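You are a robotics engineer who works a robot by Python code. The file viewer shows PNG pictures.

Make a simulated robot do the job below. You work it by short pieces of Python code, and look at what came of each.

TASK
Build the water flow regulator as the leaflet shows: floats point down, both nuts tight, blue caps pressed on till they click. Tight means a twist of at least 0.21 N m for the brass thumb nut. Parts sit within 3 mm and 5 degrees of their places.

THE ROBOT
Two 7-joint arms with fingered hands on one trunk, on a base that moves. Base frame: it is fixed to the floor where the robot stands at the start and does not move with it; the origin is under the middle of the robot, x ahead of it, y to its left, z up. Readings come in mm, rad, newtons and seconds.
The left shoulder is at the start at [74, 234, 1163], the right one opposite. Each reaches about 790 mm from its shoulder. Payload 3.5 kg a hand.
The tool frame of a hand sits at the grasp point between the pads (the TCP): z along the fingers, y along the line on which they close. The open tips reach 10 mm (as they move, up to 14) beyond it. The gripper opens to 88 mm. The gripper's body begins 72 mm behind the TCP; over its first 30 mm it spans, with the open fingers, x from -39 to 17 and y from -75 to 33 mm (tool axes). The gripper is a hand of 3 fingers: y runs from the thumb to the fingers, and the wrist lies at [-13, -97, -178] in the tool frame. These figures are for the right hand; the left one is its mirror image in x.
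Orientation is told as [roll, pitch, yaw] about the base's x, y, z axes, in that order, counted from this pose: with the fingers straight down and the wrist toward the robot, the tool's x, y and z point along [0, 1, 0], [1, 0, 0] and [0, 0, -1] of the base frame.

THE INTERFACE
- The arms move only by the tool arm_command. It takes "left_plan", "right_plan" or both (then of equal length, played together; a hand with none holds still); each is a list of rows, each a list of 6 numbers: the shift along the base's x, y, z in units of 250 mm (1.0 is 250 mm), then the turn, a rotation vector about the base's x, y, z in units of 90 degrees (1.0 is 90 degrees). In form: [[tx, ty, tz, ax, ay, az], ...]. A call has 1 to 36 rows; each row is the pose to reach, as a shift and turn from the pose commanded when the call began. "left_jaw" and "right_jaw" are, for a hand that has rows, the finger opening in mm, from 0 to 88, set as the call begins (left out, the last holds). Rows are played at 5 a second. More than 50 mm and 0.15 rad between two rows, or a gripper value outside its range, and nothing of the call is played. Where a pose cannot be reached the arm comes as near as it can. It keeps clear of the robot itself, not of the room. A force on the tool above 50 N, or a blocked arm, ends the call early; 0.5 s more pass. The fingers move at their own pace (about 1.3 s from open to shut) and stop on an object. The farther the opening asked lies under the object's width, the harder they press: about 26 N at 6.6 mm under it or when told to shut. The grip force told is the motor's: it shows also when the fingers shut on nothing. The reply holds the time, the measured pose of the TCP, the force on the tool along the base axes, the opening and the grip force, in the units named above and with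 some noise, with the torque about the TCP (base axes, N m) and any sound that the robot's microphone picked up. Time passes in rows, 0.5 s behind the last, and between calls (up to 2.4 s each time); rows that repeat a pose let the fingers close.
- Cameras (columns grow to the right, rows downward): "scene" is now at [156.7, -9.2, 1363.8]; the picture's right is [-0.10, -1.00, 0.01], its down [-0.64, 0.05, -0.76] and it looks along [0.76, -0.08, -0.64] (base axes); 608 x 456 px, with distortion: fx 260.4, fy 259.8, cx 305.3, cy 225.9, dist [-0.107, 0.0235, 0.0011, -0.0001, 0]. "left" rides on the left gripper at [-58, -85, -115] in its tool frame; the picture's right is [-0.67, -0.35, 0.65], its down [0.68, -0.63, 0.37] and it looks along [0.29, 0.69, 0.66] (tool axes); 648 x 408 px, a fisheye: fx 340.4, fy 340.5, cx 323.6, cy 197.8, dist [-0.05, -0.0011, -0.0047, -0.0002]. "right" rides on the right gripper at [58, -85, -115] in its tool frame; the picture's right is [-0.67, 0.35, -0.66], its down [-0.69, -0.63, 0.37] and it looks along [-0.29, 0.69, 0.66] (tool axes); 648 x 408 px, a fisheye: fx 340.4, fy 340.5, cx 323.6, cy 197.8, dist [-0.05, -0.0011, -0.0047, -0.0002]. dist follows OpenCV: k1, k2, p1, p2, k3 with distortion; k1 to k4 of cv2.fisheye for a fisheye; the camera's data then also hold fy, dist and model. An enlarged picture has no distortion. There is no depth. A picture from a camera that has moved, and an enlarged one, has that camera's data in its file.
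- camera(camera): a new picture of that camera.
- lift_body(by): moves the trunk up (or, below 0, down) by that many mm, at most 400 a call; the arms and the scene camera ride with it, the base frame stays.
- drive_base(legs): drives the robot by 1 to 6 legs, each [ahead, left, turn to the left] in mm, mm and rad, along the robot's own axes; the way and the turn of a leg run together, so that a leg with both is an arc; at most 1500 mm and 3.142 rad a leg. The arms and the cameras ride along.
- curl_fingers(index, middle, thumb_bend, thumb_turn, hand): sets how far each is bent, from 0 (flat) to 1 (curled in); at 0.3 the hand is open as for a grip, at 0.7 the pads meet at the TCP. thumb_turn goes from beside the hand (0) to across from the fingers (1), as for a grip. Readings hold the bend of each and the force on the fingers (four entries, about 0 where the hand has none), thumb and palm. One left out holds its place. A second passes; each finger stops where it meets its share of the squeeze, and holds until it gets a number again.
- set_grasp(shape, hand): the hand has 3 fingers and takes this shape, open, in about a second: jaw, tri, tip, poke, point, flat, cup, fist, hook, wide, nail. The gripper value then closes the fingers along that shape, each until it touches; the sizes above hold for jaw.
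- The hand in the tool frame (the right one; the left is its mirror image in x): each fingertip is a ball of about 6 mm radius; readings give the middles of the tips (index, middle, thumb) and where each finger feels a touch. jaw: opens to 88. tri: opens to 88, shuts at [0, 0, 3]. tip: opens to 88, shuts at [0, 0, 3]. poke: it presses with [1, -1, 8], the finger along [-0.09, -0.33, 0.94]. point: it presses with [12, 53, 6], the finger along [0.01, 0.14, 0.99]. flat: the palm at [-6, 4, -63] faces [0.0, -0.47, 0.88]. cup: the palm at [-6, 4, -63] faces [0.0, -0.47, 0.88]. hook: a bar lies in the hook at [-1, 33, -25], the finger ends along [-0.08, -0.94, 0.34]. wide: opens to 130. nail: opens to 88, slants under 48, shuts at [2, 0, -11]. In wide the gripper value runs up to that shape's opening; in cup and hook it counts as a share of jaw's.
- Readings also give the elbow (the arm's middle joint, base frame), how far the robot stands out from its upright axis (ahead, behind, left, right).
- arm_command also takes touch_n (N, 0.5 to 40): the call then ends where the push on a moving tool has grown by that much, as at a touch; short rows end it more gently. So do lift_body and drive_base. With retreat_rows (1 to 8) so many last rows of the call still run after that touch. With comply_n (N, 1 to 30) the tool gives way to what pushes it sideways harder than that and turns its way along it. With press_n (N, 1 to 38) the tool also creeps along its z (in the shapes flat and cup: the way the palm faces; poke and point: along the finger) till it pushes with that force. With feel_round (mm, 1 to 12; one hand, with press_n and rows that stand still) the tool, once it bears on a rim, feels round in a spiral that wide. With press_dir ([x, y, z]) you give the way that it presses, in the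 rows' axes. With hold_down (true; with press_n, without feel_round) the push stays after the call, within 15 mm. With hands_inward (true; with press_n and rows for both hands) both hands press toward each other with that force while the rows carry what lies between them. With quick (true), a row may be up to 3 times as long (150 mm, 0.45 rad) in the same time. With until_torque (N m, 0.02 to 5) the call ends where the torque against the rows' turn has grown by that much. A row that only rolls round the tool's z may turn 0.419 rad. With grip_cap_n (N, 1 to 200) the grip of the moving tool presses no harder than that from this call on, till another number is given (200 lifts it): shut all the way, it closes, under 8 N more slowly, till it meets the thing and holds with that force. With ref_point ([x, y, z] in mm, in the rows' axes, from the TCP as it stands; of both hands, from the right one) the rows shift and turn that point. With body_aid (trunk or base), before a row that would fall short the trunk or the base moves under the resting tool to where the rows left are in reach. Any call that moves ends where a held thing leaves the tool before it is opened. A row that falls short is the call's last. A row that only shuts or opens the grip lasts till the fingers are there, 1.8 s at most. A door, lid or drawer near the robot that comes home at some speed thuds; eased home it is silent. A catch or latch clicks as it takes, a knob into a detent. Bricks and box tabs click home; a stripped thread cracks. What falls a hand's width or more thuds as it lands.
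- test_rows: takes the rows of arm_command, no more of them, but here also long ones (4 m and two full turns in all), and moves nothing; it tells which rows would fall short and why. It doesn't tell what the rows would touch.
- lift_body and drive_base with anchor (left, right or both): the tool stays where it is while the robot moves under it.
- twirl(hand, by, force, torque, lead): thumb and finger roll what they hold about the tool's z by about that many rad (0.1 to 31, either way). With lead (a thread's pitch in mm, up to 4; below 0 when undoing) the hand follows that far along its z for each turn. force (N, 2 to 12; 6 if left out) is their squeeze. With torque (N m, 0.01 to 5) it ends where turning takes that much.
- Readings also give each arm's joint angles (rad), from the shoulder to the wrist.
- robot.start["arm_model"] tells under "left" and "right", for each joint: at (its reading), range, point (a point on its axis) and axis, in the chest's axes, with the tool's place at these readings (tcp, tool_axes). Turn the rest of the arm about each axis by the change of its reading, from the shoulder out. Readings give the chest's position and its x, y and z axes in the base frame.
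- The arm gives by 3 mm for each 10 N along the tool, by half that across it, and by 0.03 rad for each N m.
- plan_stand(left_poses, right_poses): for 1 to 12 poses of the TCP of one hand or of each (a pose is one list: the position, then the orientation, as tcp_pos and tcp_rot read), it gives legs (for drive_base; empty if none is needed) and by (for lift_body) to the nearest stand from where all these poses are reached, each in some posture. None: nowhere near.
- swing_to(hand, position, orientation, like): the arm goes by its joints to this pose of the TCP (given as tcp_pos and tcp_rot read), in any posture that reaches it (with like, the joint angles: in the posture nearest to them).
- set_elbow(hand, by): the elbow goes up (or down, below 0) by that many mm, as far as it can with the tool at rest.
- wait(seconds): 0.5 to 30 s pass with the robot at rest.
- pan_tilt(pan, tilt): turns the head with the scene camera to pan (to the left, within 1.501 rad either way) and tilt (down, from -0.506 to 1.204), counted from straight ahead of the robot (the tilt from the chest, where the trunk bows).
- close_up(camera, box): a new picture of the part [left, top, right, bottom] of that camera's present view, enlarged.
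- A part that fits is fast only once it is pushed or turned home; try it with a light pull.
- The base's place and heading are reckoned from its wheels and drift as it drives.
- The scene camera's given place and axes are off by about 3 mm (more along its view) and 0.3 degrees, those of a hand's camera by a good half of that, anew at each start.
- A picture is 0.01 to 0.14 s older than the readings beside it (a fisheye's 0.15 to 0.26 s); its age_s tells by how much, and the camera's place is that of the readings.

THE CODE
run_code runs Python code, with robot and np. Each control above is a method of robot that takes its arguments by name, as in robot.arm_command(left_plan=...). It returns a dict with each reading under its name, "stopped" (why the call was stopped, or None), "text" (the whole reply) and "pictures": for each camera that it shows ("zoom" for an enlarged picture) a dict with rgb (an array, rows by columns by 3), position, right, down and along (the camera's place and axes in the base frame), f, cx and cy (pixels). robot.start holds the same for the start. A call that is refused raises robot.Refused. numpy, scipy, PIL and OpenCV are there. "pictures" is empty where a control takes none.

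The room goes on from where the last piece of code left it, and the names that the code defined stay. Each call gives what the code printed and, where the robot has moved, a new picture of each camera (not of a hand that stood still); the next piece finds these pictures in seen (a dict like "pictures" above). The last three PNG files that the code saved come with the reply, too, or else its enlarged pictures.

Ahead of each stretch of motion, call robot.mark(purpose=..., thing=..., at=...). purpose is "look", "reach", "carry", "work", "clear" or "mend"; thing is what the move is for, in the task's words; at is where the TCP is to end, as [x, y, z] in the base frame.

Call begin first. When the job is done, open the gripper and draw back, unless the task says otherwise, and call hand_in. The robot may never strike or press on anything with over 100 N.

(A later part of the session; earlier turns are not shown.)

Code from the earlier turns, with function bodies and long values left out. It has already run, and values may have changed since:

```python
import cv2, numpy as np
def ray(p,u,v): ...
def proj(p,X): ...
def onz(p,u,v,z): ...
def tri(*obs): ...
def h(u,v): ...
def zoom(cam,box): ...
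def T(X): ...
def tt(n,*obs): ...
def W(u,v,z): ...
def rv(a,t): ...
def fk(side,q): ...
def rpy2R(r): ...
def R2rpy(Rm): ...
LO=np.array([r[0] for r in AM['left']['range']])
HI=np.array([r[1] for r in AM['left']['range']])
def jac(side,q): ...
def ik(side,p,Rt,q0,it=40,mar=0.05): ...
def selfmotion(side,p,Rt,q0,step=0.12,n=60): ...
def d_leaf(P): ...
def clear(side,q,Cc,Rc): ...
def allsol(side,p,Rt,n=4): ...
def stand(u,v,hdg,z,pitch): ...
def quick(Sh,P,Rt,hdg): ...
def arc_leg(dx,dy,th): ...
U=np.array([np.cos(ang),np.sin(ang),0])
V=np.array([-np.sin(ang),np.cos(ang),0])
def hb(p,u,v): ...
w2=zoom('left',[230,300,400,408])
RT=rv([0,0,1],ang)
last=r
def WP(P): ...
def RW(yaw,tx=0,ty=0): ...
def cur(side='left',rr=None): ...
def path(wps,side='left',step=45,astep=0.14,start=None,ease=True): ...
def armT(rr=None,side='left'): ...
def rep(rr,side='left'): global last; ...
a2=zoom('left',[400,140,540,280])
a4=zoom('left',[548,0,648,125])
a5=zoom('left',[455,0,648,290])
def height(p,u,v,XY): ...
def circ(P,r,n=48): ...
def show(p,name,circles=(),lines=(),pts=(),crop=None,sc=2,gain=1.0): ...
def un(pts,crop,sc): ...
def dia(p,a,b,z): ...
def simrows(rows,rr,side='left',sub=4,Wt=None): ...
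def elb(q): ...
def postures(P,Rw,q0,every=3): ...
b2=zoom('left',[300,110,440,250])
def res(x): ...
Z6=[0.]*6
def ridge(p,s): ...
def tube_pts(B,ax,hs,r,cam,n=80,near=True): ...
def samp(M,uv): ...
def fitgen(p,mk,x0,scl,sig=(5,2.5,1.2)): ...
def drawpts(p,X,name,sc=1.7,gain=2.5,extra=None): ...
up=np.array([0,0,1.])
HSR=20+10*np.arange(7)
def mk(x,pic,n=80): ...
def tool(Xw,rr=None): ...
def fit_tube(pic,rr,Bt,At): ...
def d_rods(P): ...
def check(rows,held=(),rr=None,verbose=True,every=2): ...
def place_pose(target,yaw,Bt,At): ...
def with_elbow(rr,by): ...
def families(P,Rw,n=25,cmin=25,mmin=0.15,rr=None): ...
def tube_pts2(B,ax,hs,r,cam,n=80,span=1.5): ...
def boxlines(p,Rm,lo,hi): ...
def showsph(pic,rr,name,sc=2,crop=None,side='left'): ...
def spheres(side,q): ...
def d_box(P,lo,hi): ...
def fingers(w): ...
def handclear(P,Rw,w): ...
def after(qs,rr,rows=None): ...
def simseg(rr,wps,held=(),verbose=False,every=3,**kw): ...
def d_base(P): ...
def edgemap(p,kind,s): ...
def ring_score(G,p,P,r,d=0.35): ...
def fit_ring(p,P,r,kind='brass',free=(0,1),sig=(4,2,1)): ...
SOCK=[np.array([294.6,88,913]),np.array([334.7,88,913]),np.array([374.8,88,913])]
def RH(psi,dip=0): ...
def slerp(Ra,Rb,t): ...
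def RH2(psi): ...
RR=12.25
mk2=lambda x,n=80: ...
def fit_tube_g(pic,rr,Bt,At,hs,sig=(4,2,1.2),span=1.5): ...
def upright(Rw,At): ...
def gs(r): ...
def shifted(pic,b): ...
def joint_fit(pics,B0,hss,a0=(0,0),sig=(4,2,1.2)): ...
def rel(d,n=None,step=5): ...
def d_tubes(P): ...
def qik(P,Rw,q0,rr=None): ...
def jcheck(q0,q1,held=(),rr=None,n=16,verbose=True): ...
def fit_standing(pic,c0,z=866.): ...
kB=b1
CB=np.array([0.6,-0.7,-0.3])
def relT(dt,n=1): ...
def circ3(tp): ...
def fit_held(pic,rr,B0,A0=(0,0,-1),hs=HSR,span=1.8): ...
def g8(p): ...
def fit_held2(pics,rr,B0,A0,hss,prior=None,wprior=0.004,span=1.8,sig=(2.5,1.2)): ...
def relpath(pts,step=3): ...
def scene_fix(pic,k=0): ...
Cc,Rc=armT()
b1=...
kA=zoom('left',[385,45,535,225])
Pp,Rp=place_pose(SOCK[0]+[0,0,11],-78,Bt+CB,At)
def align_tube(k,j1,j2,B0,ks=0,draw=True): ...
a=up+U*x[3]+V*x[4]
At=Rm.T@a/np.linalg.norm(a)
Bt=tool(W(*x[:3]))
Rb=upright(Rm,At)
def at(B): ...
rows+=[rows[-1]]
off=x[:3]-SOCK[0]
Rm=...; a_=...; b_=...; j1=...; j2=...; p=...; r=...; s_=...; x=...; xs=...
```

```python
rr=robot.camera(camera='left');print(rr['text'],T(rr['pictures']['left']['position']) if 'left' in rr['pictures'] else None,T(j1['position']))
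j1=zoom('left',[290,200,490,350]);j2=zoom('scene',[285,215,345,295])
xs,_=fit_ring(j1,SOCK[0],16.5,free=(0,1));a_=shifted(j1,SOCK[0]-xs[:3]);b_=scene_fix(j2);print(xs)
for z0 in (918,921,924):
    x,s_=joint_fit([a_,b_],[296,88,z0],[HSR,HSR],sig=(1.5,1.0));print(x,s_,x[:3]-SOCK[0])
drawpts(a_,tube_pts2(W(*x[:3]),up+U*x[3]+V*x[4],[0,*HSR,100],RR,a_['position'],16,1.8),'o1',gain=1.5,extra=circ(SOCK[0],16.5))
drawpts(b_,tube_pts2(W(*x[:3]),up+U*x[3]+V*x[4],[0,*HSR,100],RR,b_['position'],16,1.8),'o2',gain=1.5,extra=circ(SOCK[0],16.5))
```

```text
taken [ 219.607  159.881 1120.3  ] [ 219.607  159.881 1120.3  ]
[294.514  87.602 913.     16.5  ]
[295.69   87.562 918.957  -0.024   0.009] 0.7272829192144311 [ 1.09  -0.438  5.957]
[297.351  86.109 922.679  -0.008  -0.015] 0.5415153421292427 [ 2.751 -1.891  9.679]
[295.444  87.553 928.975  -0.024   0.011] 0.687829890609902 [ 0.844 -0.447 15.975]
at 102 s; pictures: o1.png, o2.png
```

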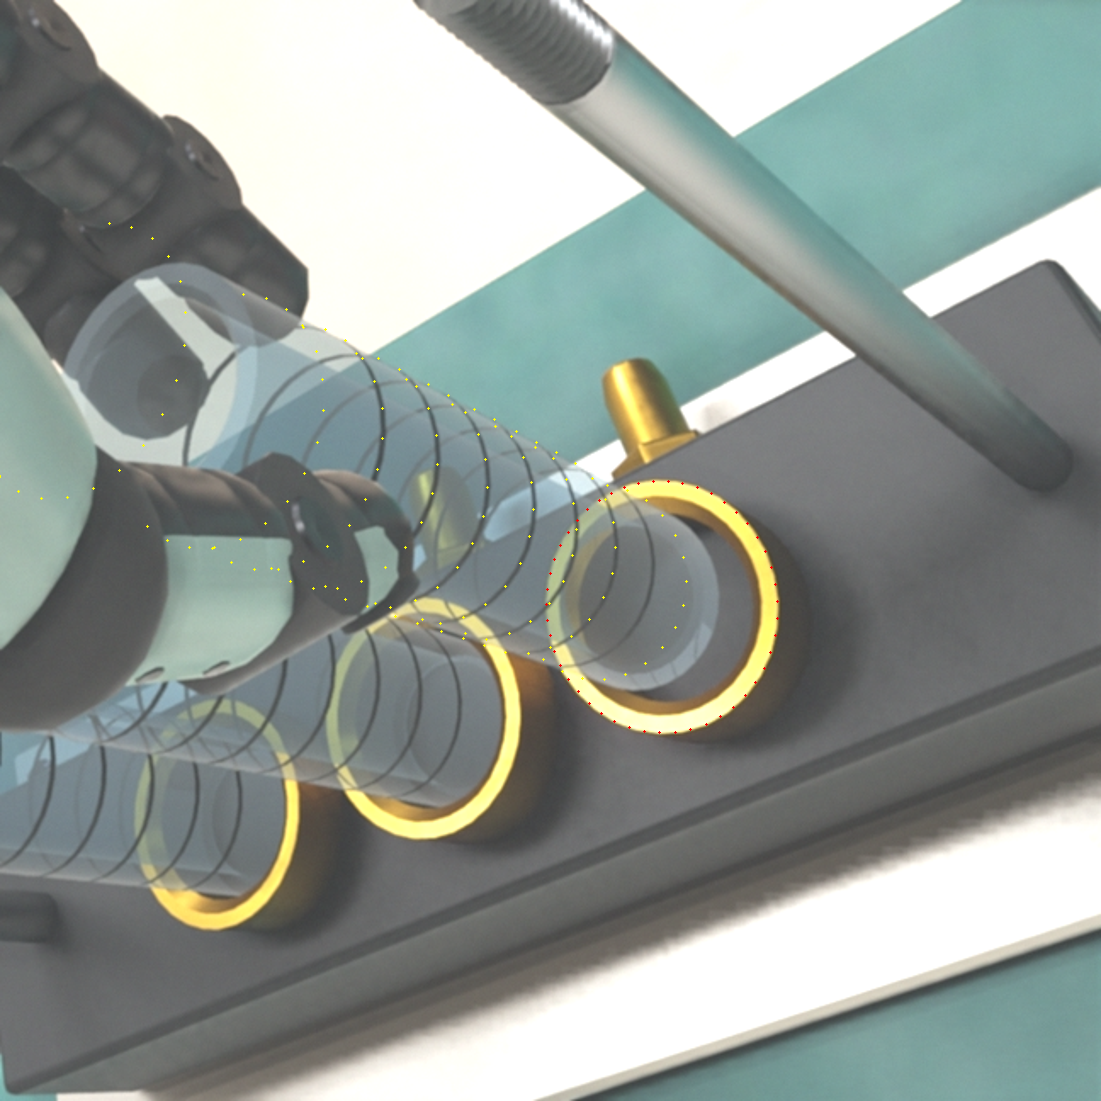

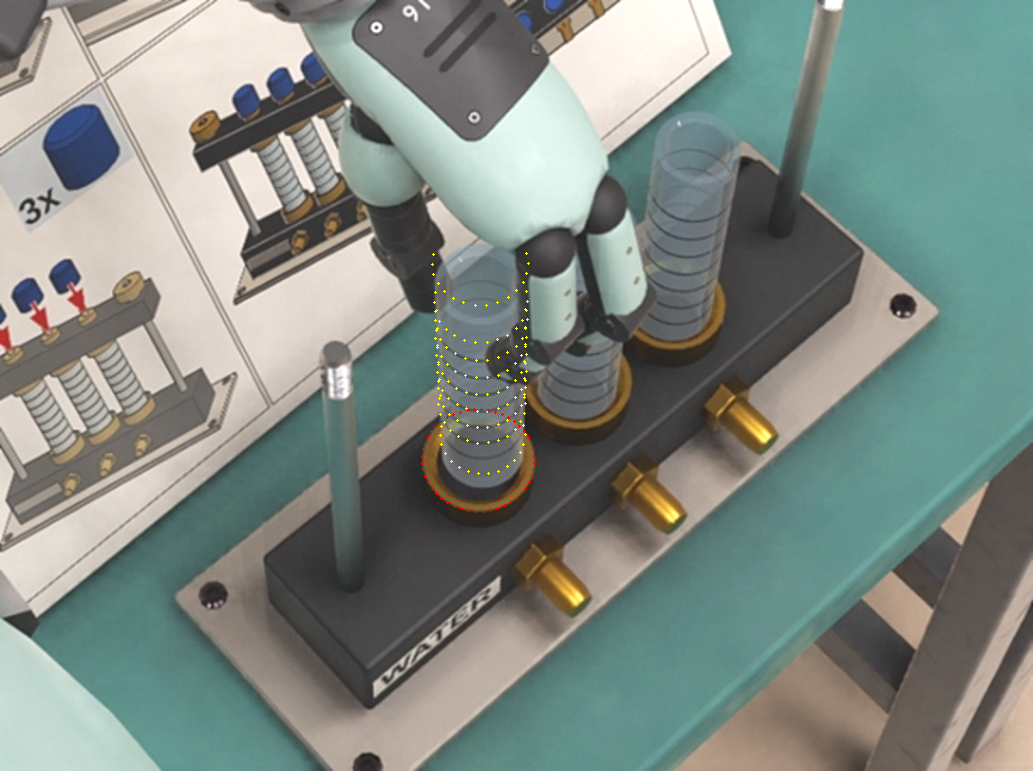

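```python
r=rep(robot.arm_command(left_plan=relpath([(-0.8,0.4,-2.5),(-0.6,0.4,-21)]),touch_n=2.5));gs(r)
j1=zoom('left',[290,200,490,350]);j2=zoom('scene',[285,215,345,295])
xs,_=fit_ring(j1,SOCK[0],16.5,free=(0,1));a_=shifted(j1,SOCK[0]-xs[:3]);b_=scene_fix(j2)
x,s_=joint_fit([a_,b_],[294.6,88,T(cur()[0])[2]-87],[HSR,HSR],sig=(1.5,1.0));print(x,s_,x[:3]-SOCK[0])
```

```text
t 104.5 stop: stopped in row 8 (left hand): the force on the tool changed by as much as was asked; the commanded pose now lies on the row's line, as far along as the tool got | TCP [290.8  88.6 987.8] rpy [ -0.7  -0.8 -78. ] | F [ 0.6 -0.4  0. ] Tq [0.   0.   0.02] | w 14.0 g 6.9
   elbow [  14.  275. 1187.] q [-0.202, 0.887, -0.157, 2.025, 1.806, -1.45, -0.663] clear(leaf,wall) [ 21. 242.] chest [  -0.6 -194.  1380.5]
    ["left joints allow a turn about the tool's z of: [3.84, -1.92]", "stopped in row 8 (left hand): the force on the tool changed by as much as was asked; the commanded pose now lies on the row's line, as far along as the tool got"]
   tips [[-6.3, 12.0, 4.1], [8.5, 13.5, 2.8], [0.5, -16.8, 3.1]] F [6.4, 3.6, 0.0, 0.0, 9.0, 0.0] touch [[-4.0, 9.0, 4.7], [7.5, 9.9, 2.3], [-0.3, -12.0, 2.2]]
[294.477  88.742 901.972  -0.022  -0.   ] 0.7373385818519989 [ -0.123   0.742 -11.028]
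at 105 s; pictures: scene, left, 174_zoom.png, 175_zoom.png
```

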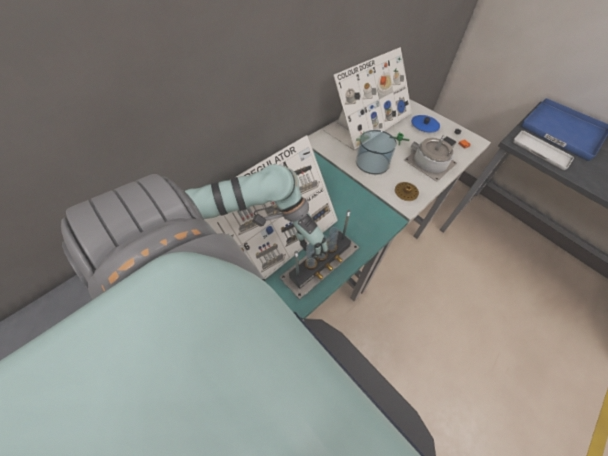

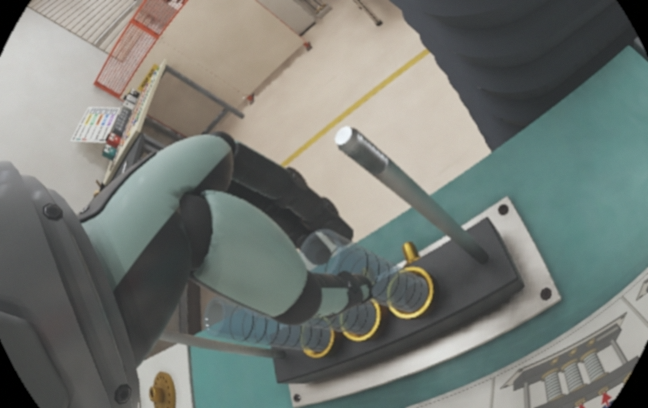

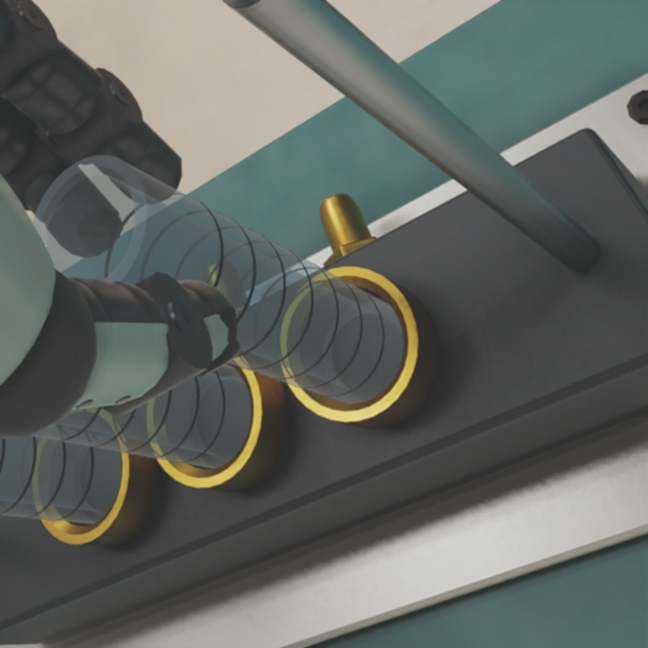

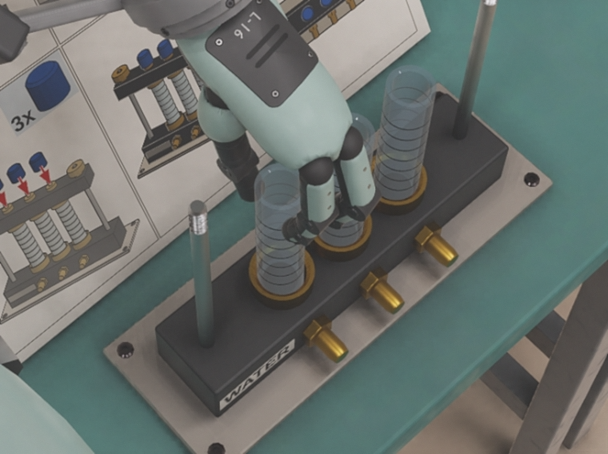

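```python
def blob_top(p,P0,r,kind,free=(0,1)):
    return fit_ring(p,P0,r,kind,free=free,sig=(3,1.5,1))
for n,obs_ in dict(f1=[(b2,385,482),(kA,384,403),(kB,943/1.7,219/1.7),(a2,460,431)],f2=[(b2,263,311),(kA,289,263),(a2,391,289)],f3=[(b2,167,176),(kA,214,157),(a2,331,167)],c1=[(kA,191,399),(kB,630/1.7,176/1.7),(a2,301,373)],c2=[(kA,96,546),(b1,305,62),(a2,216,483)],hole1=[(kA,30,330),(kB,362/1.7,60/1.7),(a2,160,285)]).items(): tt(n,*obs_)
for nm,P in (('f1',(138,405,897)),('f2',(192,405,897)),('f3',(246,405,897))):
    for y in (-40,-25,-10):
        print(nm,y,[a.min().round(0) for a in handclear(np.array(P,float),RW(y),36)][0]);families(P,RW(y),n=14)
```

```text
f1 [1314.   18.  899.] [139. 405. 899.] [0.65, 0.43, 1.61, 1.77]
f2 [1358.  -10.  902.] [191. 404. 902.] [1.06, 0.09, 1.14]
f3 [1405.  -38.  902.] [246. 404. 902.] [1.32, 0.34, 1.11]
c1 [1371.   30.  886.] [182. 445. 886.] [0.63, 1.75, 1.21]
c2 [1369.   81.  886.] [153. 488. 886.] [0.51, 0.58, 0.28]
hole1 [1429.   32.  904.] [229. 477. 904.] [1.13, 2.06, 1.17]
f1 -40 41.0
   51 [ 0.3   1.47 -1.93  1.11  0.46  1.11  0.04] [  74.  342. 1329.] [47. 54.]
   43 [-0.53  0.87  0.33  1.09  2.25 -1.39 -1.45] [ -77.  276. 1216.] [47. 54.]
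   20 [ 0.12  1.49 -1.64  1.11 -2.27 -1.05 -2.43] [  54.  344. 1329.] [47. 54.]
   17 [ 0.57  0.65  2.45  1.1   1.58  2.32 -0.49] [ 177.  234. 1187.] [-18.  54.]
f1 -25 48.0
   55 [ 0.31  1.51 -1.98  1.23  0.76  1.02  0.05] [  72.  344. 1338.] [53. 73.]
   23 [ 0.25  1.52 -1.88  1.23 -1.9  -0.99 -2.54] [  65.  345. 1339.] [53. 73.]
   15 [ 0.61  0.64  2.52  1.21  1.71  2.24 -0.3 ] [ 187.  229. 1188.] [-21.  73.]
   42 [-0.63  0.86  0.32  1.21  2.22 -1.12 -1.32] [-101.  269. 1225.] [53. 73.]
f1 -10 32.0
   26 [-0.02  1.56 -1.51  1.35 -1.82 -0.78 -2.6 ] [  35.  347. 1348.] [32. 96.]
   42 [-0.51  0.49  0.77  1.34  1.74 -1.36 -0.95] [ -97.  197. 1153.] [32. 96.]
   61 [ 0.34  1.53 -2.03  1.35  1.07  0.95  0.01] [  72.  345. 1346.] [32. 96.]
   13 [0.43 0.39 2.18 1.34 2.24 2.32 0.12] [ 155.  176. 1133.] [-38.  96.]
f2 -40 41.0
   49 [ 0.4   1.44 -1.92  1.06  0.39  1.05  0.2 ] [  94.  339. 1325.] [47. 54.]
   17 [ 0.36  1.45 -1.84  1.06 -2.24 -1.03 -2.36] [  88.  340. 1324.] [47. 54.]
   43 [-0.42  1.1  -0.1   1.04  2.55 -1.13 -1.57] [ -30.  312. 1250.] [47. 54.]
   17 [ 0.69  0.69  2.52  1.05  1.58  2.12 -0.32] [ 205.  236. 1210.] [-3. 54.]
f2 -25 48.0
   53 [ 0.49  1.47 -2.08  1.19  0.76  0.95  0.16] [  99.  340. 1337.] [53. 73.]
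   15 [ 0.69  0.61  2.47  1.18  1.78  2.12 -0.14] [ 211.  219. 1198.] [-18.  73.]
   43 [-0.52  1.15 -0.16  1.17  2.62 -0.81 -1.52] [ -48.  316. 1269.] [52. 73.]
   20 [ 0.35  1.49 -1.86  1.2  -2.02 -0.88 -2.44] [  82.  343. 1337.] [53. 73.]
f2 -10 27.0
   45 [-0.61  1.09 -0.04  1.3   2.39 -0.59 -1.25] [ -74.  306. 1265.] [27. 96.]
   60 [ 0.42  1.52 -1.97  1.32  1.05  0.8   0.15] [  87.  344. 1347.] [27. 96.]
   13 [0.73 0.58 2.51 1.31 1.94 2.03 0.05] [ 223.  207. 1198.] [-24.  96.]
f3 -40 41.0
   48 [ 0.45  1.39 -1.82  0.97  0.24  1.01  0.4 ] [ 110.  333. 1313.] [47. 54.]
   43 [-0.22  1.14 -0.28  0.95  2.59 -1.11 -1.53] [  15.  317. 1247.] [45. 54.]
   16 [ 0.74  0.67  2.46  0.95  1.66  2.02 -0.13] [ 218.  229. 1215.] [-3. 54.]
f3 -25 48.0
   44 [-0.31  1.21 -0.36  1.1   2.69 -0.77 -1.49] [  -2.  325. 1268.] [51. 73.]
   52 [ 0.52  1.43 -1.97  1.12  0.64  0.85  0.37] [ 112.  336. 1330.] [53. 73.]
   15 [0.79 0.64 2.52 1.11 1.79 1.93 0.02] [ 233.  219. 1219.] [-7. 73.]
f3 -10 27.0
   45 [-0.42  1.18 -0.25  1.24  2.45 -0.52 -1.23] [ -27.  321. 1268.] [27. 96.]
   21 [ 0.57  1.47 -2.04  1.26 -1.74 -0.71 -2.49] [ 112.  338. 1342.] [27. 96.]
   12 [0.8  0.54 2.45 1.25 2.02 1.9  0.22] [ 241.  194. 1206.] [-23.  96.]
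at 105 s; pictures: none, as the robot has not moved
```

```python
def fakeat(P,Rw,q0,rr=None):
    rr=rr or last;g=dict(rr);g['left_joint angles']=qik(P,Rw,q0,rr);g['left_tcp_pos']=WP(P);g['left_tcp_rot']=R2rpy(Rw);return g
QH=[0.45,1.47,-2.0,1.2,0.72,0.97,0.15]
def carry_wps(p0,y0,Pd,y1,ztop=1200):
    p0=np.array(p0,float);Pd=np.array(Pd,float)
    um=max(p0[0],250)
    return [(p0+[0,0,35],None),(p0+[(um-p0[0])*.25,0,200],RW(y0)),((um,385,ztop-15),RW(y0+(y1-y0)*.2)),(((um+Pd[0])/2+25,290,ztop),RW(y0+(y1-y0)*.5)),((Pd[0]+10,150,1135),RW(y1)),(Pd+[0,0,35],RW(y1)),(Pd,RW(y1))]
heldF=[((0,0,20),9)]
for P,k in (((138,405,897),0),((246,405,897),2)):
  for y1 in (-25,-50):
    g=fakeat(P,RW(-25),QH);print(P,y1)
    g=simseg(g,carry_wps(P,-25,SOCK[k]+[0,0,103],y1),heldF,verbose=True,every=4)
```

```text
(138, 405, 897) -25
0 [138. 405. 919.] elb [  71.  347. 1361.] [ 0.36  1.58 -2.01  1.31  0.75  1.    0.05] leaf,wall,rod,held [ 58.  73. 298.  54.] lim 0.55
4 [ 164.  405. 1090.] elb [  13.  319. 1510.] [ 0.54  2.13 -1.86  1.71  0.26  0.85  0.54] leaf,wall,rod,held [ 67.  73. 305.  72.] lim 0.43
8 [ 275.  355. 1194.] elb [  13.  288. 1562.] [ 0.38  2.31 -1.26  1.89 -0.06  0.7   1.24] leaf,wall,rod,held [100. 123. 306.  58.] lim 0.25
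12 [ 304.  193. 1165.] elb [  46.  285. 1567.] [ 0.12  2.3  -0.81  2.38  0.05  0.04  1.66] leaf,wall,rod,held [111. 234. 186.  93.] lim 0.14
16 [ 298.  104. 1088.] elb [ 130.  304. 1497.] [-1.13  2.22  0.35  2.43  0.06 -0.54  1.96] leaf,wall,rod,held [145. 215.  75.  46.] lim 0.02
17 [ 298.  104. 1088.] elb [ 130.  304. 1497.] [-1.13  2.22  0.35  2.43  0.06 -0.54  1.96] leaf,wall,rod,held [145. 215.  75.  46.] lim 0.02
rows 18 worst leaf,wall,rod/held,limit [57.55 73.2  44.42  0.02]
(138, 405, 897) -50
0 [138. 405. 919.] elb [  71.  347. 1361.] [ 0.36  1.58 -2.01  1.31  0.75  1.    0.05] leaf,wall,rod,held [ 58.  73. 298.  54.] lim 0.55
4 [ 164.  405. 1090.] elb [  13.  319. 1510.] [ 0.54  2.13 -1.86  1.71  0.26  0.85  0.54] leaf,wall,rod,held [ 67.  73. 305.  72.] lim 0.43
8 [ 275.  355. 1194.] elb [  15.  294. 1554.] [ 0.4   2.28 -1.26  1.83 -0.17  0.82  1.16] leaf,wall,rod,held [ 99. 113. 303.  58.] lim 0.29
12 [ 304.  193. 1165.] elb [  45.  301. 1545.] [ 0.18  2.2  -0.82  2.23 -0.36  0.43  1.55] leaf,wall,rod,held [103. 218. 181.  93.] lim 0.28
16 [ 298.  104. 1088.] elb [ 131.  302. 1502.] [-1.07  2.22  0.31  2.29 -0.63 -0.07  2.08] leaf,wall,rod,held [134. 217.  82.  45.] lim 0.08
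17 [ 298.  104. 1088.] elb [ 131.  302. 1502.] [-1.07  2.22  0.31  2.29 -0.63 -0.07  2.08] leaf,wall,rod,held [134. 217.  82.  45.] lim 0.08
rows 18 worst leaf,wall,rod/held,limit [57.55 73.2  44.46  0.08]
(246, 405, 897) -25
0 [246. 405. 919.] elb [ 113.  339. 1353.] [ 0.61  1.5  -2.05  1.21  0.66  0.84  0.35] leaf,wall,rod,held [ 56.  73. 289.  54.] lim 0.51
4 [ 247.  405. 1091.] elb [  23.  330. 1483.] [ 0.97  2.05 -2.01  1.63 -0.05  0.72  0.99] leaf,wall,rod,held [ 68.  73. 302.  72.] lim 0.52
8 [ 300.  334. 1198.] elb [  -7.  303. 1533.] [ 0.78  2.25 -1.44  1.94 -0.51  0.65  1.69] leaf,wall,rod,held [ 97. 145. 297.  50.] lim 0.31
12 [ 372.  209. 1173.] elb [  54.  323. 1504.] [ 0.29  2.03 -0.73  2.15 -1.36  0.4   2.88] leaf,wall,rod,held [104. 196. 186.  83.] lim 0.12
16 [ 375.   88. 1038.] elb [  44.  284. 1193.] [-0.08  0.93 -0.23  2.19 -2.73  1.27  2.97] leaf,wall,rod,held [ 14. 235.  24.  25.] lim 0.03
17 [ 375.   88. 1016.] elb [  39.  276. 1184.] [-0.09  0.89 -0.26  2.14 -2.75  1.21  2.96] leaf,wall,rod,held [  9. 243.   9.  25.] lim 0.04
rows 18 worst leaf,wall,rod/held,limit [ 9.13 73.14  9.28  0.02]
(246, 405, 897) -50
0 [246. 405. 919.] elb [ 113.  339. 1353.] [ 0.61  1.5  -2.05  1.21  0.66  0.84  0.35] leaf,wall,rod,held [ 56.  73. 289.  54.] lim 0.51
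4 [ 247.  405. 1091.] elb [  23.  330. 1483.] [ 0.97  2.05 -2.01  1.63 -0.05  0.72  0.99] leaf,wall,rod,held [ 68.  73. 302.  72.] lim 0.52
8 [ 300.  334. 1198.] elb [  -3.  310. 1523.] [ 0.85  2.21 -1.48  1.87 -0.57  0.81  1.52] leaf,wall,rod,held [ 97. 132. 294.  50.] lim 0.35
12 [ 378.  191. 1164.] elb [  73.  335. 1469.] [ 0.79  1.89 -1.18  2.04 -1.08  0.66  2.12] leaf,wall,rod,held [103. 184. 164.  94.] lim 0.47
16 [ 375.   88. 1038.] elb [ 145.  332. 1373.] [ 0.72  1.5  -1.32  2.09 -1.98  0.43  2.98] leaf,wall,rod,held [115. 187.  31.  25.] lim 0.02
17 [ 375.   88. 1016.] elb [ 147.  330. 1356.] [ 0.66  1.45 -1.3   2.04 -2.02  0.42  2.98] leaf,wall,rod,held [103. 189.  19.  25.] lim 0.02
rows 18 worst leaf,wall,rod/held,limit [55.94 73.14 19.15  0.02]
at 105 s; pictures: none, as the robot has not moved
```

```python
def descent_scan(P,yaw,q0,ztop=1140,every=4):
    Cc,Rc=armT();Pt=np.array([P[0],P[1],ztop],float);Rw=RW(yaw)
    q=qik(Pt,Rw,q0);p,Rm,_,_=fk('left',q);sm=sorted(selfmotion('left',p,Rm,q),key=lambda q:elb(q)[2])
    for q in sm[::every]:
        g=dict(last);g['left_joint angles']=q;g['left_tcp_pos']=WP(Pt);g['left_tcp_rot']=R2rpy(Rw)
        qs=simrows(path([(P,None)],start=cur('left',g)),g,sub=2)
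        print(q.round(2),elb(q).round(0),'->',qs[-1].round(2),elb(qs[-1]).round(0),'clear',round(min(clear('left',x,Cc,Rc)[0] for x in qs)),'margin',min(np.minimum(x-LO,HI-x).min() for x in qs).round(2))
for P in ((138,405,897),(246,405,897)):
    print(P);descent_scan(P,-25,[-0.8,1.0,0.8,1.8,2.3,-1.4,-0.5],every=3)
```

```text
(138, 405, 897)
[-0.32  0.62  1.31  1.77  2.51 -2.75  0.11] [ -53.  241. 1165.] -> [ 0.18  0.35  1.78  1.23  1.23 -2.4  -1.16] [  87.  176. 1113.] clear -40 margin 0.02
[-0.42  0.64  1.25  1.77  2.39 -2.5  -0.08] [ -76.  244. 1179.] -> [ 0.09  0.33  1.64  1.23  1.34 -2.33 -1.11] [  62.  173. 1109.] clear -40 margin 0.21
[-0.55  0.69  1.18  1.76  2.31 -2.24 -0.25] [-106.  250. 1202.] -> [-0.14  0.36  1.29  1.23  1.56 -2.07 -1.06] [  -2.  179. 1112.] clear -11 margin 0.59
[-0.7   0.76  1.09  1.76  2.28 -1.97 -0.4 ] [-135.  258. 1237.] -> [-0.31  0.44  1.02  1.22  1.71 -1.82 -1.08] [ -48.  195. 1130.] clear 12 margin 0.48
[-0.87  0.85  1.02  1.75  2.3  -1.72 -0.55] [-157.  267. 1280.] -> [-0.45  0.55  0.78  1.22  1.85 -1.58 -1.13] [ -79.  217. 1157.] clear 29 margin 0.32
[-1.04  0.95  0.95  1.75  2.36 -1.48 -0.7 ] [-168.  276. 1328.] -> [-0.55  0.69  0.56  1.21  2.01 -1.35 -1.2 ] [ -98.  242. 1188.] clear 42 margin 0.15
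(246, 405, 897)
[-0.02  0.66  1.14  1.68  2.27 -2.75  0.16] [  41.  252. 1160.] -> [ 0.26  0.36  1.54  1.13  1.1  -2.11 -1.14] [ 119.  178. 1122.] clear -38 margin 0.02
[-0.12  0.71  1.07  1.68  2.17 -2.48 -0.01] [  13.  263. 1170.] -> [ 0.15  0.38  1.35  1.13  1.25 -2.02 -1.07] [  89.  184. 1117.] clear -43 margin 0.35
[-0.26  0.79  0.99  1.67  2.12 -2.21 -0.15] [ -20.  277. 1191.] -> [ 0.    0.44  1.09  1.12  1.43 -1.86 -1.02] [  49.  198. 1120.] clear -40 margin 0.66
[-0.41  0.89  0.9   1.67  2.12 -1.94 -0.27] [ -52.  292. 1223.] -> [-0.13  0.53  0.85  1.12  1.59 -1.66 -1.01] [  15.  218. 1133.] clear -40 margin 0.76
[-0.57  1.01  0.82  1.66  2.16 -1.68 -0.39] [ -76.  306. 1264.] -> [-0.23  0.65  0.62  1.11  1.75 -1.46 -1.03] [ -10.  242. 1154.] clear -33 margin 0.61
[-0.74  1.14  0.76  1.65  2.23 -1.43 -0.52] [ -89.  318. 1311.] -> [-0.3   0.78  0.39  1.1   1.91 -1.27 -1.08] [ -24.  266. 1180.] clear -11 margin 0.45
[-0.91  1.27  0.72  1.64  2.34 -1.22 -0.67] [ -90.  326. 1358.] -> [-0.35  0.91  0.18  1.1   2.1  -1.09 -1.15] [ -28.  287. 1207.] clear 10 margin 0.29
[-1.09  1.39  0.72  1.63  2.49 -1.04 -0.83] [ -82.  331. 1402.] -> [-0.36  1.04 -0.02  1.1   2.3  -0.94 -1.26] [ -23.  305. 1234.] clear 28 margin 0.11
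at 105 s; pictures: none, as the robot has not moved
```

```python
def evalrows(rows,g,sub=2):
    qs=np.array(simrows(rows,g,sub=sub));Cc,Rc=armT(g)
    return qs,min(min(clear('left',x,Cc,Rc)) for x in qs),np.minimum(qs-LO,HI-qs).min(),np.abs(qs[:,5]).min(),np.abs(np.diff(qs,axis=0)).max()
for P,k in (((138,405,897),0),((246,405,897),2)):
    g0=fakeat(P,RW(-25),QH);q=g0['left_joint angles'];p,Rm,_,_=fk('left',q);sm=sorted(selfmotion('left',p,Rm,q),key=lambda q:q[2])
    for q in [s for s in sm if s[2]<-1.7][::3]:
        for y1 in (-25,-55,-80):
            g=dict(g0);g['left_joint angles']=q
            qs,cl,mg,j6,dq=evalrows(path(carry_wps(P,-25,SOCK[k]+[0,0,103],y1),start=cur('left',g)),g)
            print(P[0],q.round(2),y1,'->',qs[-1].round(2),elb(qs[-1]).round(0),'cl',round(cl),'mg',mg.round(2),'j6',j6.round(2),'dq',dq.round(2))
```

```text
138 [ 0.58  1.41 -2.45  1.21  0.96  1.2  -0.09] -25 -> [-1.09  2.41  0.23  2.43 -0.19 -0.63  2.37] [ 171.  274. 1515.] cl 58 mg 0.02 j6 0.05 dq 0.46
138 [ 0.58  1.41 -2.45  1.21  0.96  1.2  -0.09] -55 -> [ 0.34  1.57 -1.11  2.24 -2.16  0.38  2.98] [  92.  345. 1367.] cl 58 mg 0.02 j6 0.37 dq 0.5
138 [ 0.58  1.41 -2.45  1.21  0.96  1.2  -0.09] -80 -> [ 0.71  1.55 -1.45  2.12 -1.34  0.5   1.86] [ 130.  337. 1382.] cl 58 mg 0.02 j6 0.5 dq 0.36
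138 [ 0.43  1.47 -2.18  1.22  0.84  1.09 -0.01] -25 -> [-0.98  2.22  0.21  2.44  0.04 -0.49  1.98] [ 123.  303. 1510.] cl 58 mg 0.07 j6 0.04 dq 0.47
138 [ 0.43  1.47 -2.18  1.22  0.84  1.09 -0.01] -55 -> [ 0.15  1.52 -0.88  2.23 -2.11  0.48  2.85] [  75.  346. 1349.] cl 58 mg 0.14 j6 0.41 dq 0.5
138 [ 0.43  1.47 -2.18  1.22  0.84  1.09 -0.01] -80 -> [ 0.51  1.53 -1.2   2.11 -1.45  0.6   1.89] [ 115.  341. 1365.] cl 58 mg 0.3 j6 0.6 dq 0.23
138 [ 0.27  1.51 -1.91  1.23  0.73  1.    0.07] -25 -> [-1.13  2.11  0.41  2.42  0.27 -0.49  1.68] [ 101.  319. 1490.] cl 57 mg 0.02 j6 0.04 dq 0.56
138 [ 0.27  1.51 -1.91  1.23  0.73  1.    0.07] -55 -> [-1.06  2.15  0.35  2.25 -0.78  0.11  2.06] [ 110.  313. 1497.] cl 57 mg 0.09 j6 0.11 dq 0.7
138 [ 0.27  1.51 -1.91  1.23  0.73  1.    0.07] -80 -> [ 0.27  1.47 -0.9   2.1  -1.57  0.74  1.9 ] [  94.  342. 1339.] cl 57 mg 0.31 j6 0.74 dq 0.24
246 [ 0.78  1.33 -2.47  1.11  0.94  1.03  0.19] -25 -> [-0.09  0.89 -0.26  2.14 -2.75  1.21  2.96] [  38.  278. 1186.] cl 9 mg 0.02 j6 0.47 dq 1.28
246 [ 0.78  1.33 -2.47  1.11  0.94  1.03  0.19] -55 -> [ 1.12  1.44 -1.86  2.01 -1.75  0.18  2.88] [ 184.  317. 1401.] cl 56 mg 0.02 j6 0.18 dq 0.47
246 [ 0.78  1.33 -2.47  1.11  0.94  1.03  0.19] -80 -> [ 1.1   1.38 -1.78  1.85 -0.96  0.53  1.6 ] [ 198.  310. 1391.] cl 56 mg 0.02 j6 0.53 dq 0.46
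246 [ 0.65  1.4  -2.21  1.12  0.78  0.92  0.28] -25 -> [-0.09  0.89 -0.26  2.14 -2.75  1.21  2.96] [  38.  278. 1186.] cl 9 mg 0.02 j6 0.45 dq 1.06
246 [ 0.65  1.4  -2.21  1.12  0.78  0.92  0.28] -55 -> [ 0.97  1.45 -1.68  2.01 -1.76  0.27  2.81] [ 172.  323. 1387.] cl 56 mg 0.19 j6 0.27 dq 0.36
246 [ 0.65  1.4  -2.21  1.12  0.78  0.92  0.28] -80 -> [ 1.01  1.39 -1.65  1.85 -1.07  0.58  1.66] [ 189.  314. 1380.] cl 56 mg 0.22 j6 0.58 dq 0.36
246 [ 0.51  1.44 -1.96  1.12  0.63  0.84  0.37] -25 -> [-0.09  0.89 -0.26  2.14 -2.75  1.21  2.96] [  38.  278. 1186.] cl 9 mg 0.02 j6 0.36 dq 0.96
246 [ 0.51  1.44 -1.96  1.12  0.63  0.84  0.37] -55 -> [ 0.69  1.44 -1.32  2.01 -1.81  0.42  2.71] [ 149.  330. 1359.] cl 56 mg 0.29 j6 0.42 dq 0.24
246 [ 0.51  1.44 -1.96  1.12  0.63  0.84  0.37] -80 -> [ 0.79  1.38 -1.37  1.85 -1.27  0.7   1.75] [ 171.  321. 1356.] cl 56 mg 0.34 j6 0.7 dq 0.23
at 105 s; pictures: none, as the robot has not moved
```

```python
g=fakeat((138,405,897),RW(-25),[0.38,1.49,-2.08,1.22,0.8,1.05,0.02])
gh=simseg(g,[((138,405,1150),None)]);print(gh['left_joint angles'].round(2),elb(gh['left_joint angles']))
for lift in ((293,95,1060),(300,130,1130)):
    f=simseg(last,[((291,88.6,1030),None),(lift,None)])
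    print(jcheck(f['left_joint angles'],gh['left_joint angles']))
```

```text
rows 7 worst leaf,wall,rod/held,limit [57.5  73.11 54.08  0.24]
[ 0.53  2.32 -1.83  1.78  0.11  0.97  0.61] [ -16.04   292.011 1552.384]
rows 2 worst leaf,wall,rod/held,limit [ 33.32 211.69  20.14   0.35]
0.0 [ 291.   95. 1062.] z [-0.01 -0.02 -1.  ] elb [  20.  307. 1228.] [ 51. 212.  63.  42.]
0.12 [ 315.  112. 1034.] z [-0.03  0.08 -1.  ] elb [  44.  326. 1265.] [ 81. 193.  54.  14.]
0.25 [ 335.  148. 1013.] z [-0.01  0.16 -0.99] elb [  61.  339. 1306.] [ 71. 180.  41.  18.]
0.38 [ 347.  197. 1005.] z [ 0.05  0.23 -0.97] elb [  69.  346. 1351.] [ 28. 173.  68.   4.]
0.5 [ 347.  253. 1012.] z [ 0.11  0.26 -0.96] elb [  70.  347. 1396.] [-12. 172. 122. -10.]
0.62 [ 329.  308. 1034.] z [ 0.16  0.26 -0.95] elb [  61.  342. 1441.] [-22. 177. 183. -12.]
0.75 [ 288.  357. 1067.] z [ 0.15  0.22 -0.96] elb [  44.  331. 1484.] [  4. 146. 241.  15.]
0.88 [ 223.  391. 1106.] z [ 0.1   0.13 -0.99] elb [  19.  314. 1521.] [ 49. 101. 284.  51.]
1.0 [ 138.  405. 1150.] z [-0.  0. -1.] elb [ -14.  291. 1551.] [ 92.  73. 331.  71.]
[-22.  73. -12.]
rows 5 worst leaf,wall,rod/held,limit [ 26.55 186.84  20.14   0.32]
0.0 [ 298.  131. 1132.] z [-0.01 -0.02 -1.  ] elb [  24.  332. 1282.] [105. 187. 125.  90.]
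0.12 [ 329.  145. 1097.] z [-0.05  0.08 -1.  ] elb [  46.  341. 1314.] [109. 178. 105.  81.]
0.25 [ 353.  178. 1069.] z [-0.03  0.16 -0.99] elb [  60.  347. 1350.] [ 73. 172.  83.  51.]
0.38 [ 369.  226. 1055.] z [ 0.04  0.24 -0.97] elb [  67.  348. 1387.] [ 29. 171. 107.   5.]
0.5 [ 369.  279. 1056.] z [ 0.12  0.29 -0.95] elb [  67.  345. 1425.] [-12. 174. 157. -12.]
0.62 [ 349.  330. 1070.] z [ 0.18  0.29 -0.94] elb [  57.  338. 1462.] [-13. 181. 214. -11.]
0.75 [ 304.  371. 1092.] z [ 0.18  0.25 -0.95] elb [  41.  327. 1496.] [ 21. 141. 266.  31.]
0.88 [ 232.  399. 1119.] z [ 0.12  0.15 -0.98] elb [  17.  311. 1527.] [ 62.  99. 295.  59.]
1.0 [ 138.  405. 1150.] z [-0.  0. -1.] elb [ -14.  291. 1551.] [ 92.  73. 331.  71.]
[-14.  73. -12.]
at 105 s; pictures: none, as the robot has not moved
```

```python
for lift,yl in (((310,150,1200),-70),((320,200,1230),-60),((300,250,1240),-50),((250,350,1230),-35)):
    f=simseg(last,[((291,88.6,1030),None),((296,110,1110),None),(lift,RW(yl))])
    for zt in (1170,1230):
        qb=simrows(path([((138,405,zt),None)],start=cur('left',g)),g)[-1]
        qa=f['left_joint angles'];zs=[(Cc+Rc@fk('left',qa*(1-t)+qb*t)[0]) for t in np.linspace(0,1,11)]
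        print(lift,zt,qa.round(2),qb.round(2),jcheck(qa,qb,verbose=False),'zmin',round(min(z[2] for z in zs)),'vmax',round(max(z[1] for z in zs)))
```

```text
rows 7 worst leaf,wall,rod/held,limit [ 26.44 174.97  20.14   0.31]
(310, 150, 1200) 1170 [-0.26  1.36  0.36  2.17  2.37 -1.54 -0.34] [ 0.5   2.37 -1.79  1.79  0.07  1.    0.64] [ 9. 73. -7.] zmin 1113 vmax 406
(310, 150, 1200) 1230 [-0.26  1.36  0.36  2.17  2.37 -1.54 -0.34] [ 0.45  2.51 -1.68  1.79 -0.02  1.13  0.73] [37. 73.  5.] zmin 1138 vmax 406
rows 8 worst leaf,wall,rod/held,limit [ 26.85 173.61  20.14   0.31]
(320, 200, 1230) 1170 [-0.37  1.39  0.55  2.06  2.43 -1.58 -0.28] [ 0.5   2.37 -1.79  1.79  0.07  1.    0.64] [ 28.  73. -11.] zmin 1132 vmax 411
(320, 200, 1230) 1230 [-0.37  1.39  0.55  2.06  2.43 -1.58 -0.28] [ 0.45  2.51 -1.68  1.79 -0.02  1.13  0.73] [55. 73. 21.] zmin 1161 vmax 411
rows 9 worst leaf,wall,rod/held,limit [ 27.09 177.87  20.14   0.31]
(300, 250, 1240) 1170 [-0.56  1.32  0.78  2.01  2.43 -1.64 -0.23] [ 0.5   2.37 -1.79  1.79  0.07  1.    0.64] [ 26.  73. -11.] zmin 1130 vmax 411
(300, 250, 1240) 1230 [-0.56  1.32  0.78  2.01  2.43 -1.64 -0.23] [ 0.45  2.51 -1.68  1.79 -0.02  1.13  0.73] [54. 73. 20.] zmin 1162 vmax 411
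rows 11 worst leaf,wall,rod/held,limit [ 27.24 114.36  20.14   0.32]
(250, 350, 1230) 1170 [-0.75  1.18  0.99  1.84  2.42 -1.72 -0.29] [ 0.5   2.37 -1.79  1.79  0.07  1.    0.64] [20. 73. -4.] zmin 1119 vmax 416
(250, 350, 1230) 1230 [-0.75  1.18  0.99  1.84  2.42 -1.72 -0.29] [ 0.45  2.51 -1.68  1.79 -0.02  1.13  0.73] [49. 73. 18.] zmin 1151 vmax 416
at 105 s; pictures: none, as the robot has not moved
```

```python
p0=T(cur()[0])
robot.mark(purpose='clear',thing='third tube in the left socket',at=list(WP(p0+[0,0,45])))
r=rep(robot.arm_command(left_plan=[Z6,Z6]+rel((0,0,34),2),left_jaw=44))
j2=zoom('scene',[285,205,355,295]);b=scene_fix(j2,2) if False else shifted(j2,np.array([5,-2.35,0]))
for k in (0,1,2):
    print(fitgen(b,lambda x:tube_pts2(W(*SOCK[k][:2],x[0]),up+U*x[1]+V*x[2],HSR,RR,b['position'],60,1.8),[901.5,0,0],[1,.01,.01],sig=(1.5,.8)))
wp1=[((292,93,1065),None),((298,135,1125),RW(-70)),((280,250,1185),RW(-50)),((205,365,1190),RW(-32)),((142,405,1140),RW(-25))]
f=simseg(last,wp1,verbose=True,every=4)
robot.mark(purpose='reach',thing='first float',at=list(W(138,405,897)))
r=rep(robot.arm_command(left_plan=path(wp1)))
r=rep(robot.set_grasp(shape='tip',hand='left'));gs(r);print(r['left_bend'])
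simseg(last,[((138,405,897),None)],verbose=True,every=2);
```

```text
t 106.8 stop: None | TCP [ 289.5   89.5 1022.7] rpy [ -0.7  -0.7 -78. ] | F [ 0.5  0.5 -0.3] Tq [0.009 0.005 0.   ] | w 43.5 g 0.1
   elbow [  14.  293. 1208.] q [-0.199, 0.969, -0.124, 2.114, 1.868, -1.456, -0.574] clear(leaf,wall) [ 34. 226.] chest [  -0.7 -194.2 1380.5]
    ["left joints allow a turn about the tool's z of: [3.665, -2.269]"]
(array([902.61 ,  -0.008,   0.002]), np.float64(0.2689339373226213))
(array([905.358,  -0.063,  -0.018]), np.float64(0.3166075012287419))
(array([898.738,  -0.004,   0.033]), np.float64(0.19012253995036635))
0 [ 289.   89. 1046.] elb [  18.  302. 1220.] [-0.19  1.02 -0.1   2.16  1.92 -1.46 -0.53] leaf,wall,rod,held [ 44. 217.  49.  20.] lim 0.36
4 [ 289.  199. 1171.] elb [ -32.  333. 1308.] [-0.51  1.24  0.53  2.15  2.26 -1.5  -0.36] leaf,wall,rod,held [100. 186. 180.  91.] lim 0.36
8 [ 215.  352. 1192.] elb [-115.  303. 1308.] [-0.82  1.05  0.97  1.89  2.36 -1.67 -0.39] leaf,wall,rod,held [ 95. 114. 294.  57.] lim 0.33
11 [ 140.  404. 1142.] elb [-154.  266. 1278.] [-0.86  0.85  1.02  1.76  2.3  -1.72 -0.54] leaf,wall,rod,held [ 85.  74. 326.  72.] lim 0.29
rows 12 worst leaf,wall,rod/held,limit [43.71 74.45 19.74  0.29]
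t 110.0 stop: None | TCP [ 140.8  404.9 1137.6] rpy [ -0.2  -0.2 -25. ] | F [ 0.  -0.8  0.5] Tq [-0.009 -0.005  0.   ] | w 43.5 g 0.1
   elbow [-151.  265. 1277.] q [-0.86, 0.853, 1.012, 1.749, 2.304, -1.719, -0.546] clear(leaf,wall) [85. 72.] chest [  -2.7 -193.8 1381.1]
    ["left joints allow a turn about the tool's z of: [1.222, -2.443]"]
t 110.9 stop: None | TCP [ 140.7  404.9 1137.6] rpy [ -0.2  -0.2 -25. ] | F [-0.5 -0.3  0.2] Tq [-0.022 -0.002  0.   ] | w 76.1 g 0.1
   elbow [-151.  265. 1277.] q [-0.86, 0.853, 1.012, 1.749, 2.304, -1.719, -0.546] clear(leaf,wall) [86. 72.] chest [  -2.9 -193.6 1381.1]
   tips [[0.3, 49.1, 2.0], [8.1, -3.1, -34.9], [0.0, -49.6, 0.6]] F [0.0, 0.0, 0.0, 0.0, 0.1, 0.1] touch None
[0.32, 0.9, 0.35, 0.98]
0 [ 138.  405. 1120.] elb [-152.  262. 1265.] [-0.83  0.82  0.98  1.73  2.26 -1.71 -0.58] leaf,wall,rod,held [ 75.  72. 319.  72.] lim 0.33
2 [ 137.  405. 1040.] elb [-136.  243. 1218.] [-0.7   0.7   0.86  1.62  2.1  -1.68 -0.74] leaf,wall,rod,held [ 67.  72. 301.  72.] lim 0.46
4 [136. 405. 960.] elb [-108.  225. 1179.] [-0.56  0.6   0.8   1.43  1.95 -1.63 -0.94] leaf,wall,rod,held [ 51.  72. 299.  62.] lim 0.59
6 [135. 405. 899.] elb [ -80.  217. 1157.] [-0.45  0.56  0.78  1.22  1.86 -1.58 -1.12] leaf,wall,rod,held [ 32.  72. 294.  50.] lim 0.7
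rows 7 worst leaf,wall,rod/held,limit [32.28 72.04 50.34  0.33]
at 111 s; pictures: scene, left, 178_zoom.png
```

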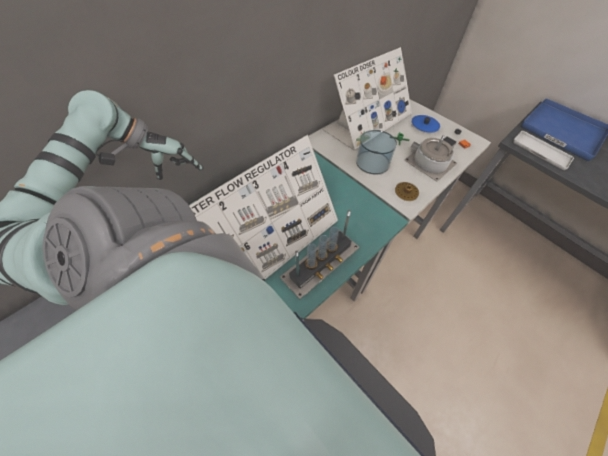

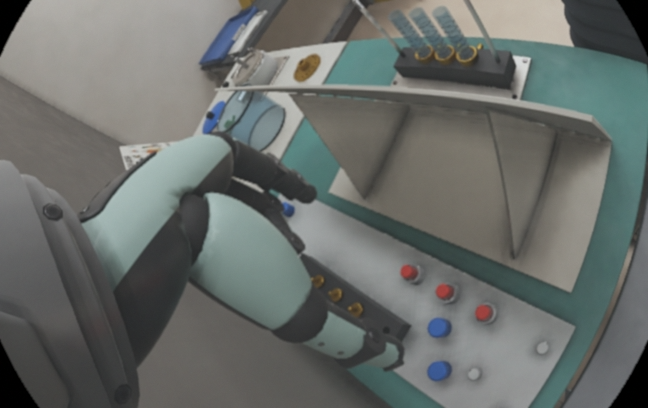

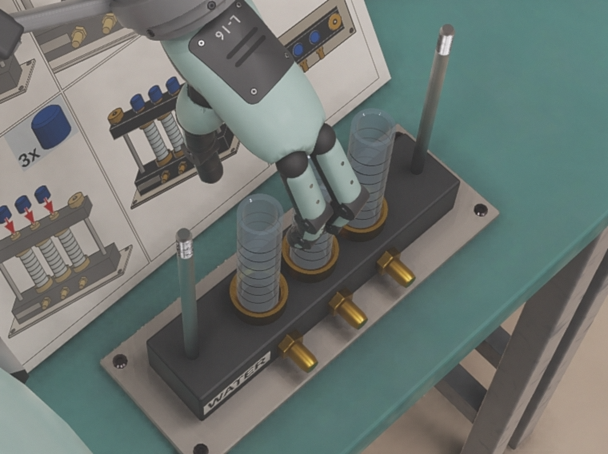

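```python
j2=zoom('scene',[285,205,355,295]);b=shifted(j2,np.array([5,-2.35,0]))
for k in (0,1,2):
    print(fitgen(b,lambda x:tube_pts2(W(*SOCK[k][:2],x[0]),up+U*x[1]+V*x[2],HSR,RR,b['position'],60,1.8),[901.5,0,0],[1,.01,.01],sig=(1.2,.8)))
L14=seen['left'];tt('leafTL',(L14,595,121),(a5,438,511));tt('leafTR',(L14,219,88),(a4,28,411),(w2,97,611))
m0=zoom('left',[385,245,515,400])
r=rep(robot.arm_command(left_plan=path([((138.5,405,1060),None),((138.5,405,932),RW(-25))]),left_jaw=34));gs(r)
m1=zoom('left',[300,200,460,340])
show(m1,'o1',circles=[((138.5,405,900),7.8),((138.5,405,883),12)],sc=1.5)
```

```text
(array([902.574,  -0.01 ,   0.004]), np.float64(0.2685882311961046))
(array([902.231,  -0.003,  -0.006]), np.float64(0.2848549805564385))
(array([901.78 ,  -0.007,   0.004]), np.float64(0.26069117801651204))
leafTL [1192.  -23. 1130.] [  56.  307. 1130.] [0.88, 0.88]
leafTR [1554. -240. 1124.] [ 478.  309. 1124.] [2.22, 3.06, 3.76]
t 112.9 stop: None | TCP [139.5 401.3 932.7] rpy [ -0.3  -0.1 -25. ] | F [-0.  -0.1  0.2] Tq [ 0.002  0.036 -0.02 ] | w 33.8 g 0.1
   elbow [ -96.  217. 1167.] q [-0.518, 0.572, 0.785, 1.365, 1.906, -1.613, -0.997] clear(leaf,wall) [39. 75.] chest [  -2.4 -192.9 1380.3]
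    ["left joints allow a turn about the tool's z of: [3.142, -4.538]"]
   tips [[-0.5, 22.0, 2.8], [7.1, -3.1, -39.1], [-0.9, -23.5, 3.1]] F [0.1, 0.1, 0.1, 0.1, 0.1, 0.1] touch None
at 113 s; pictures: scene, left, o1.png
```

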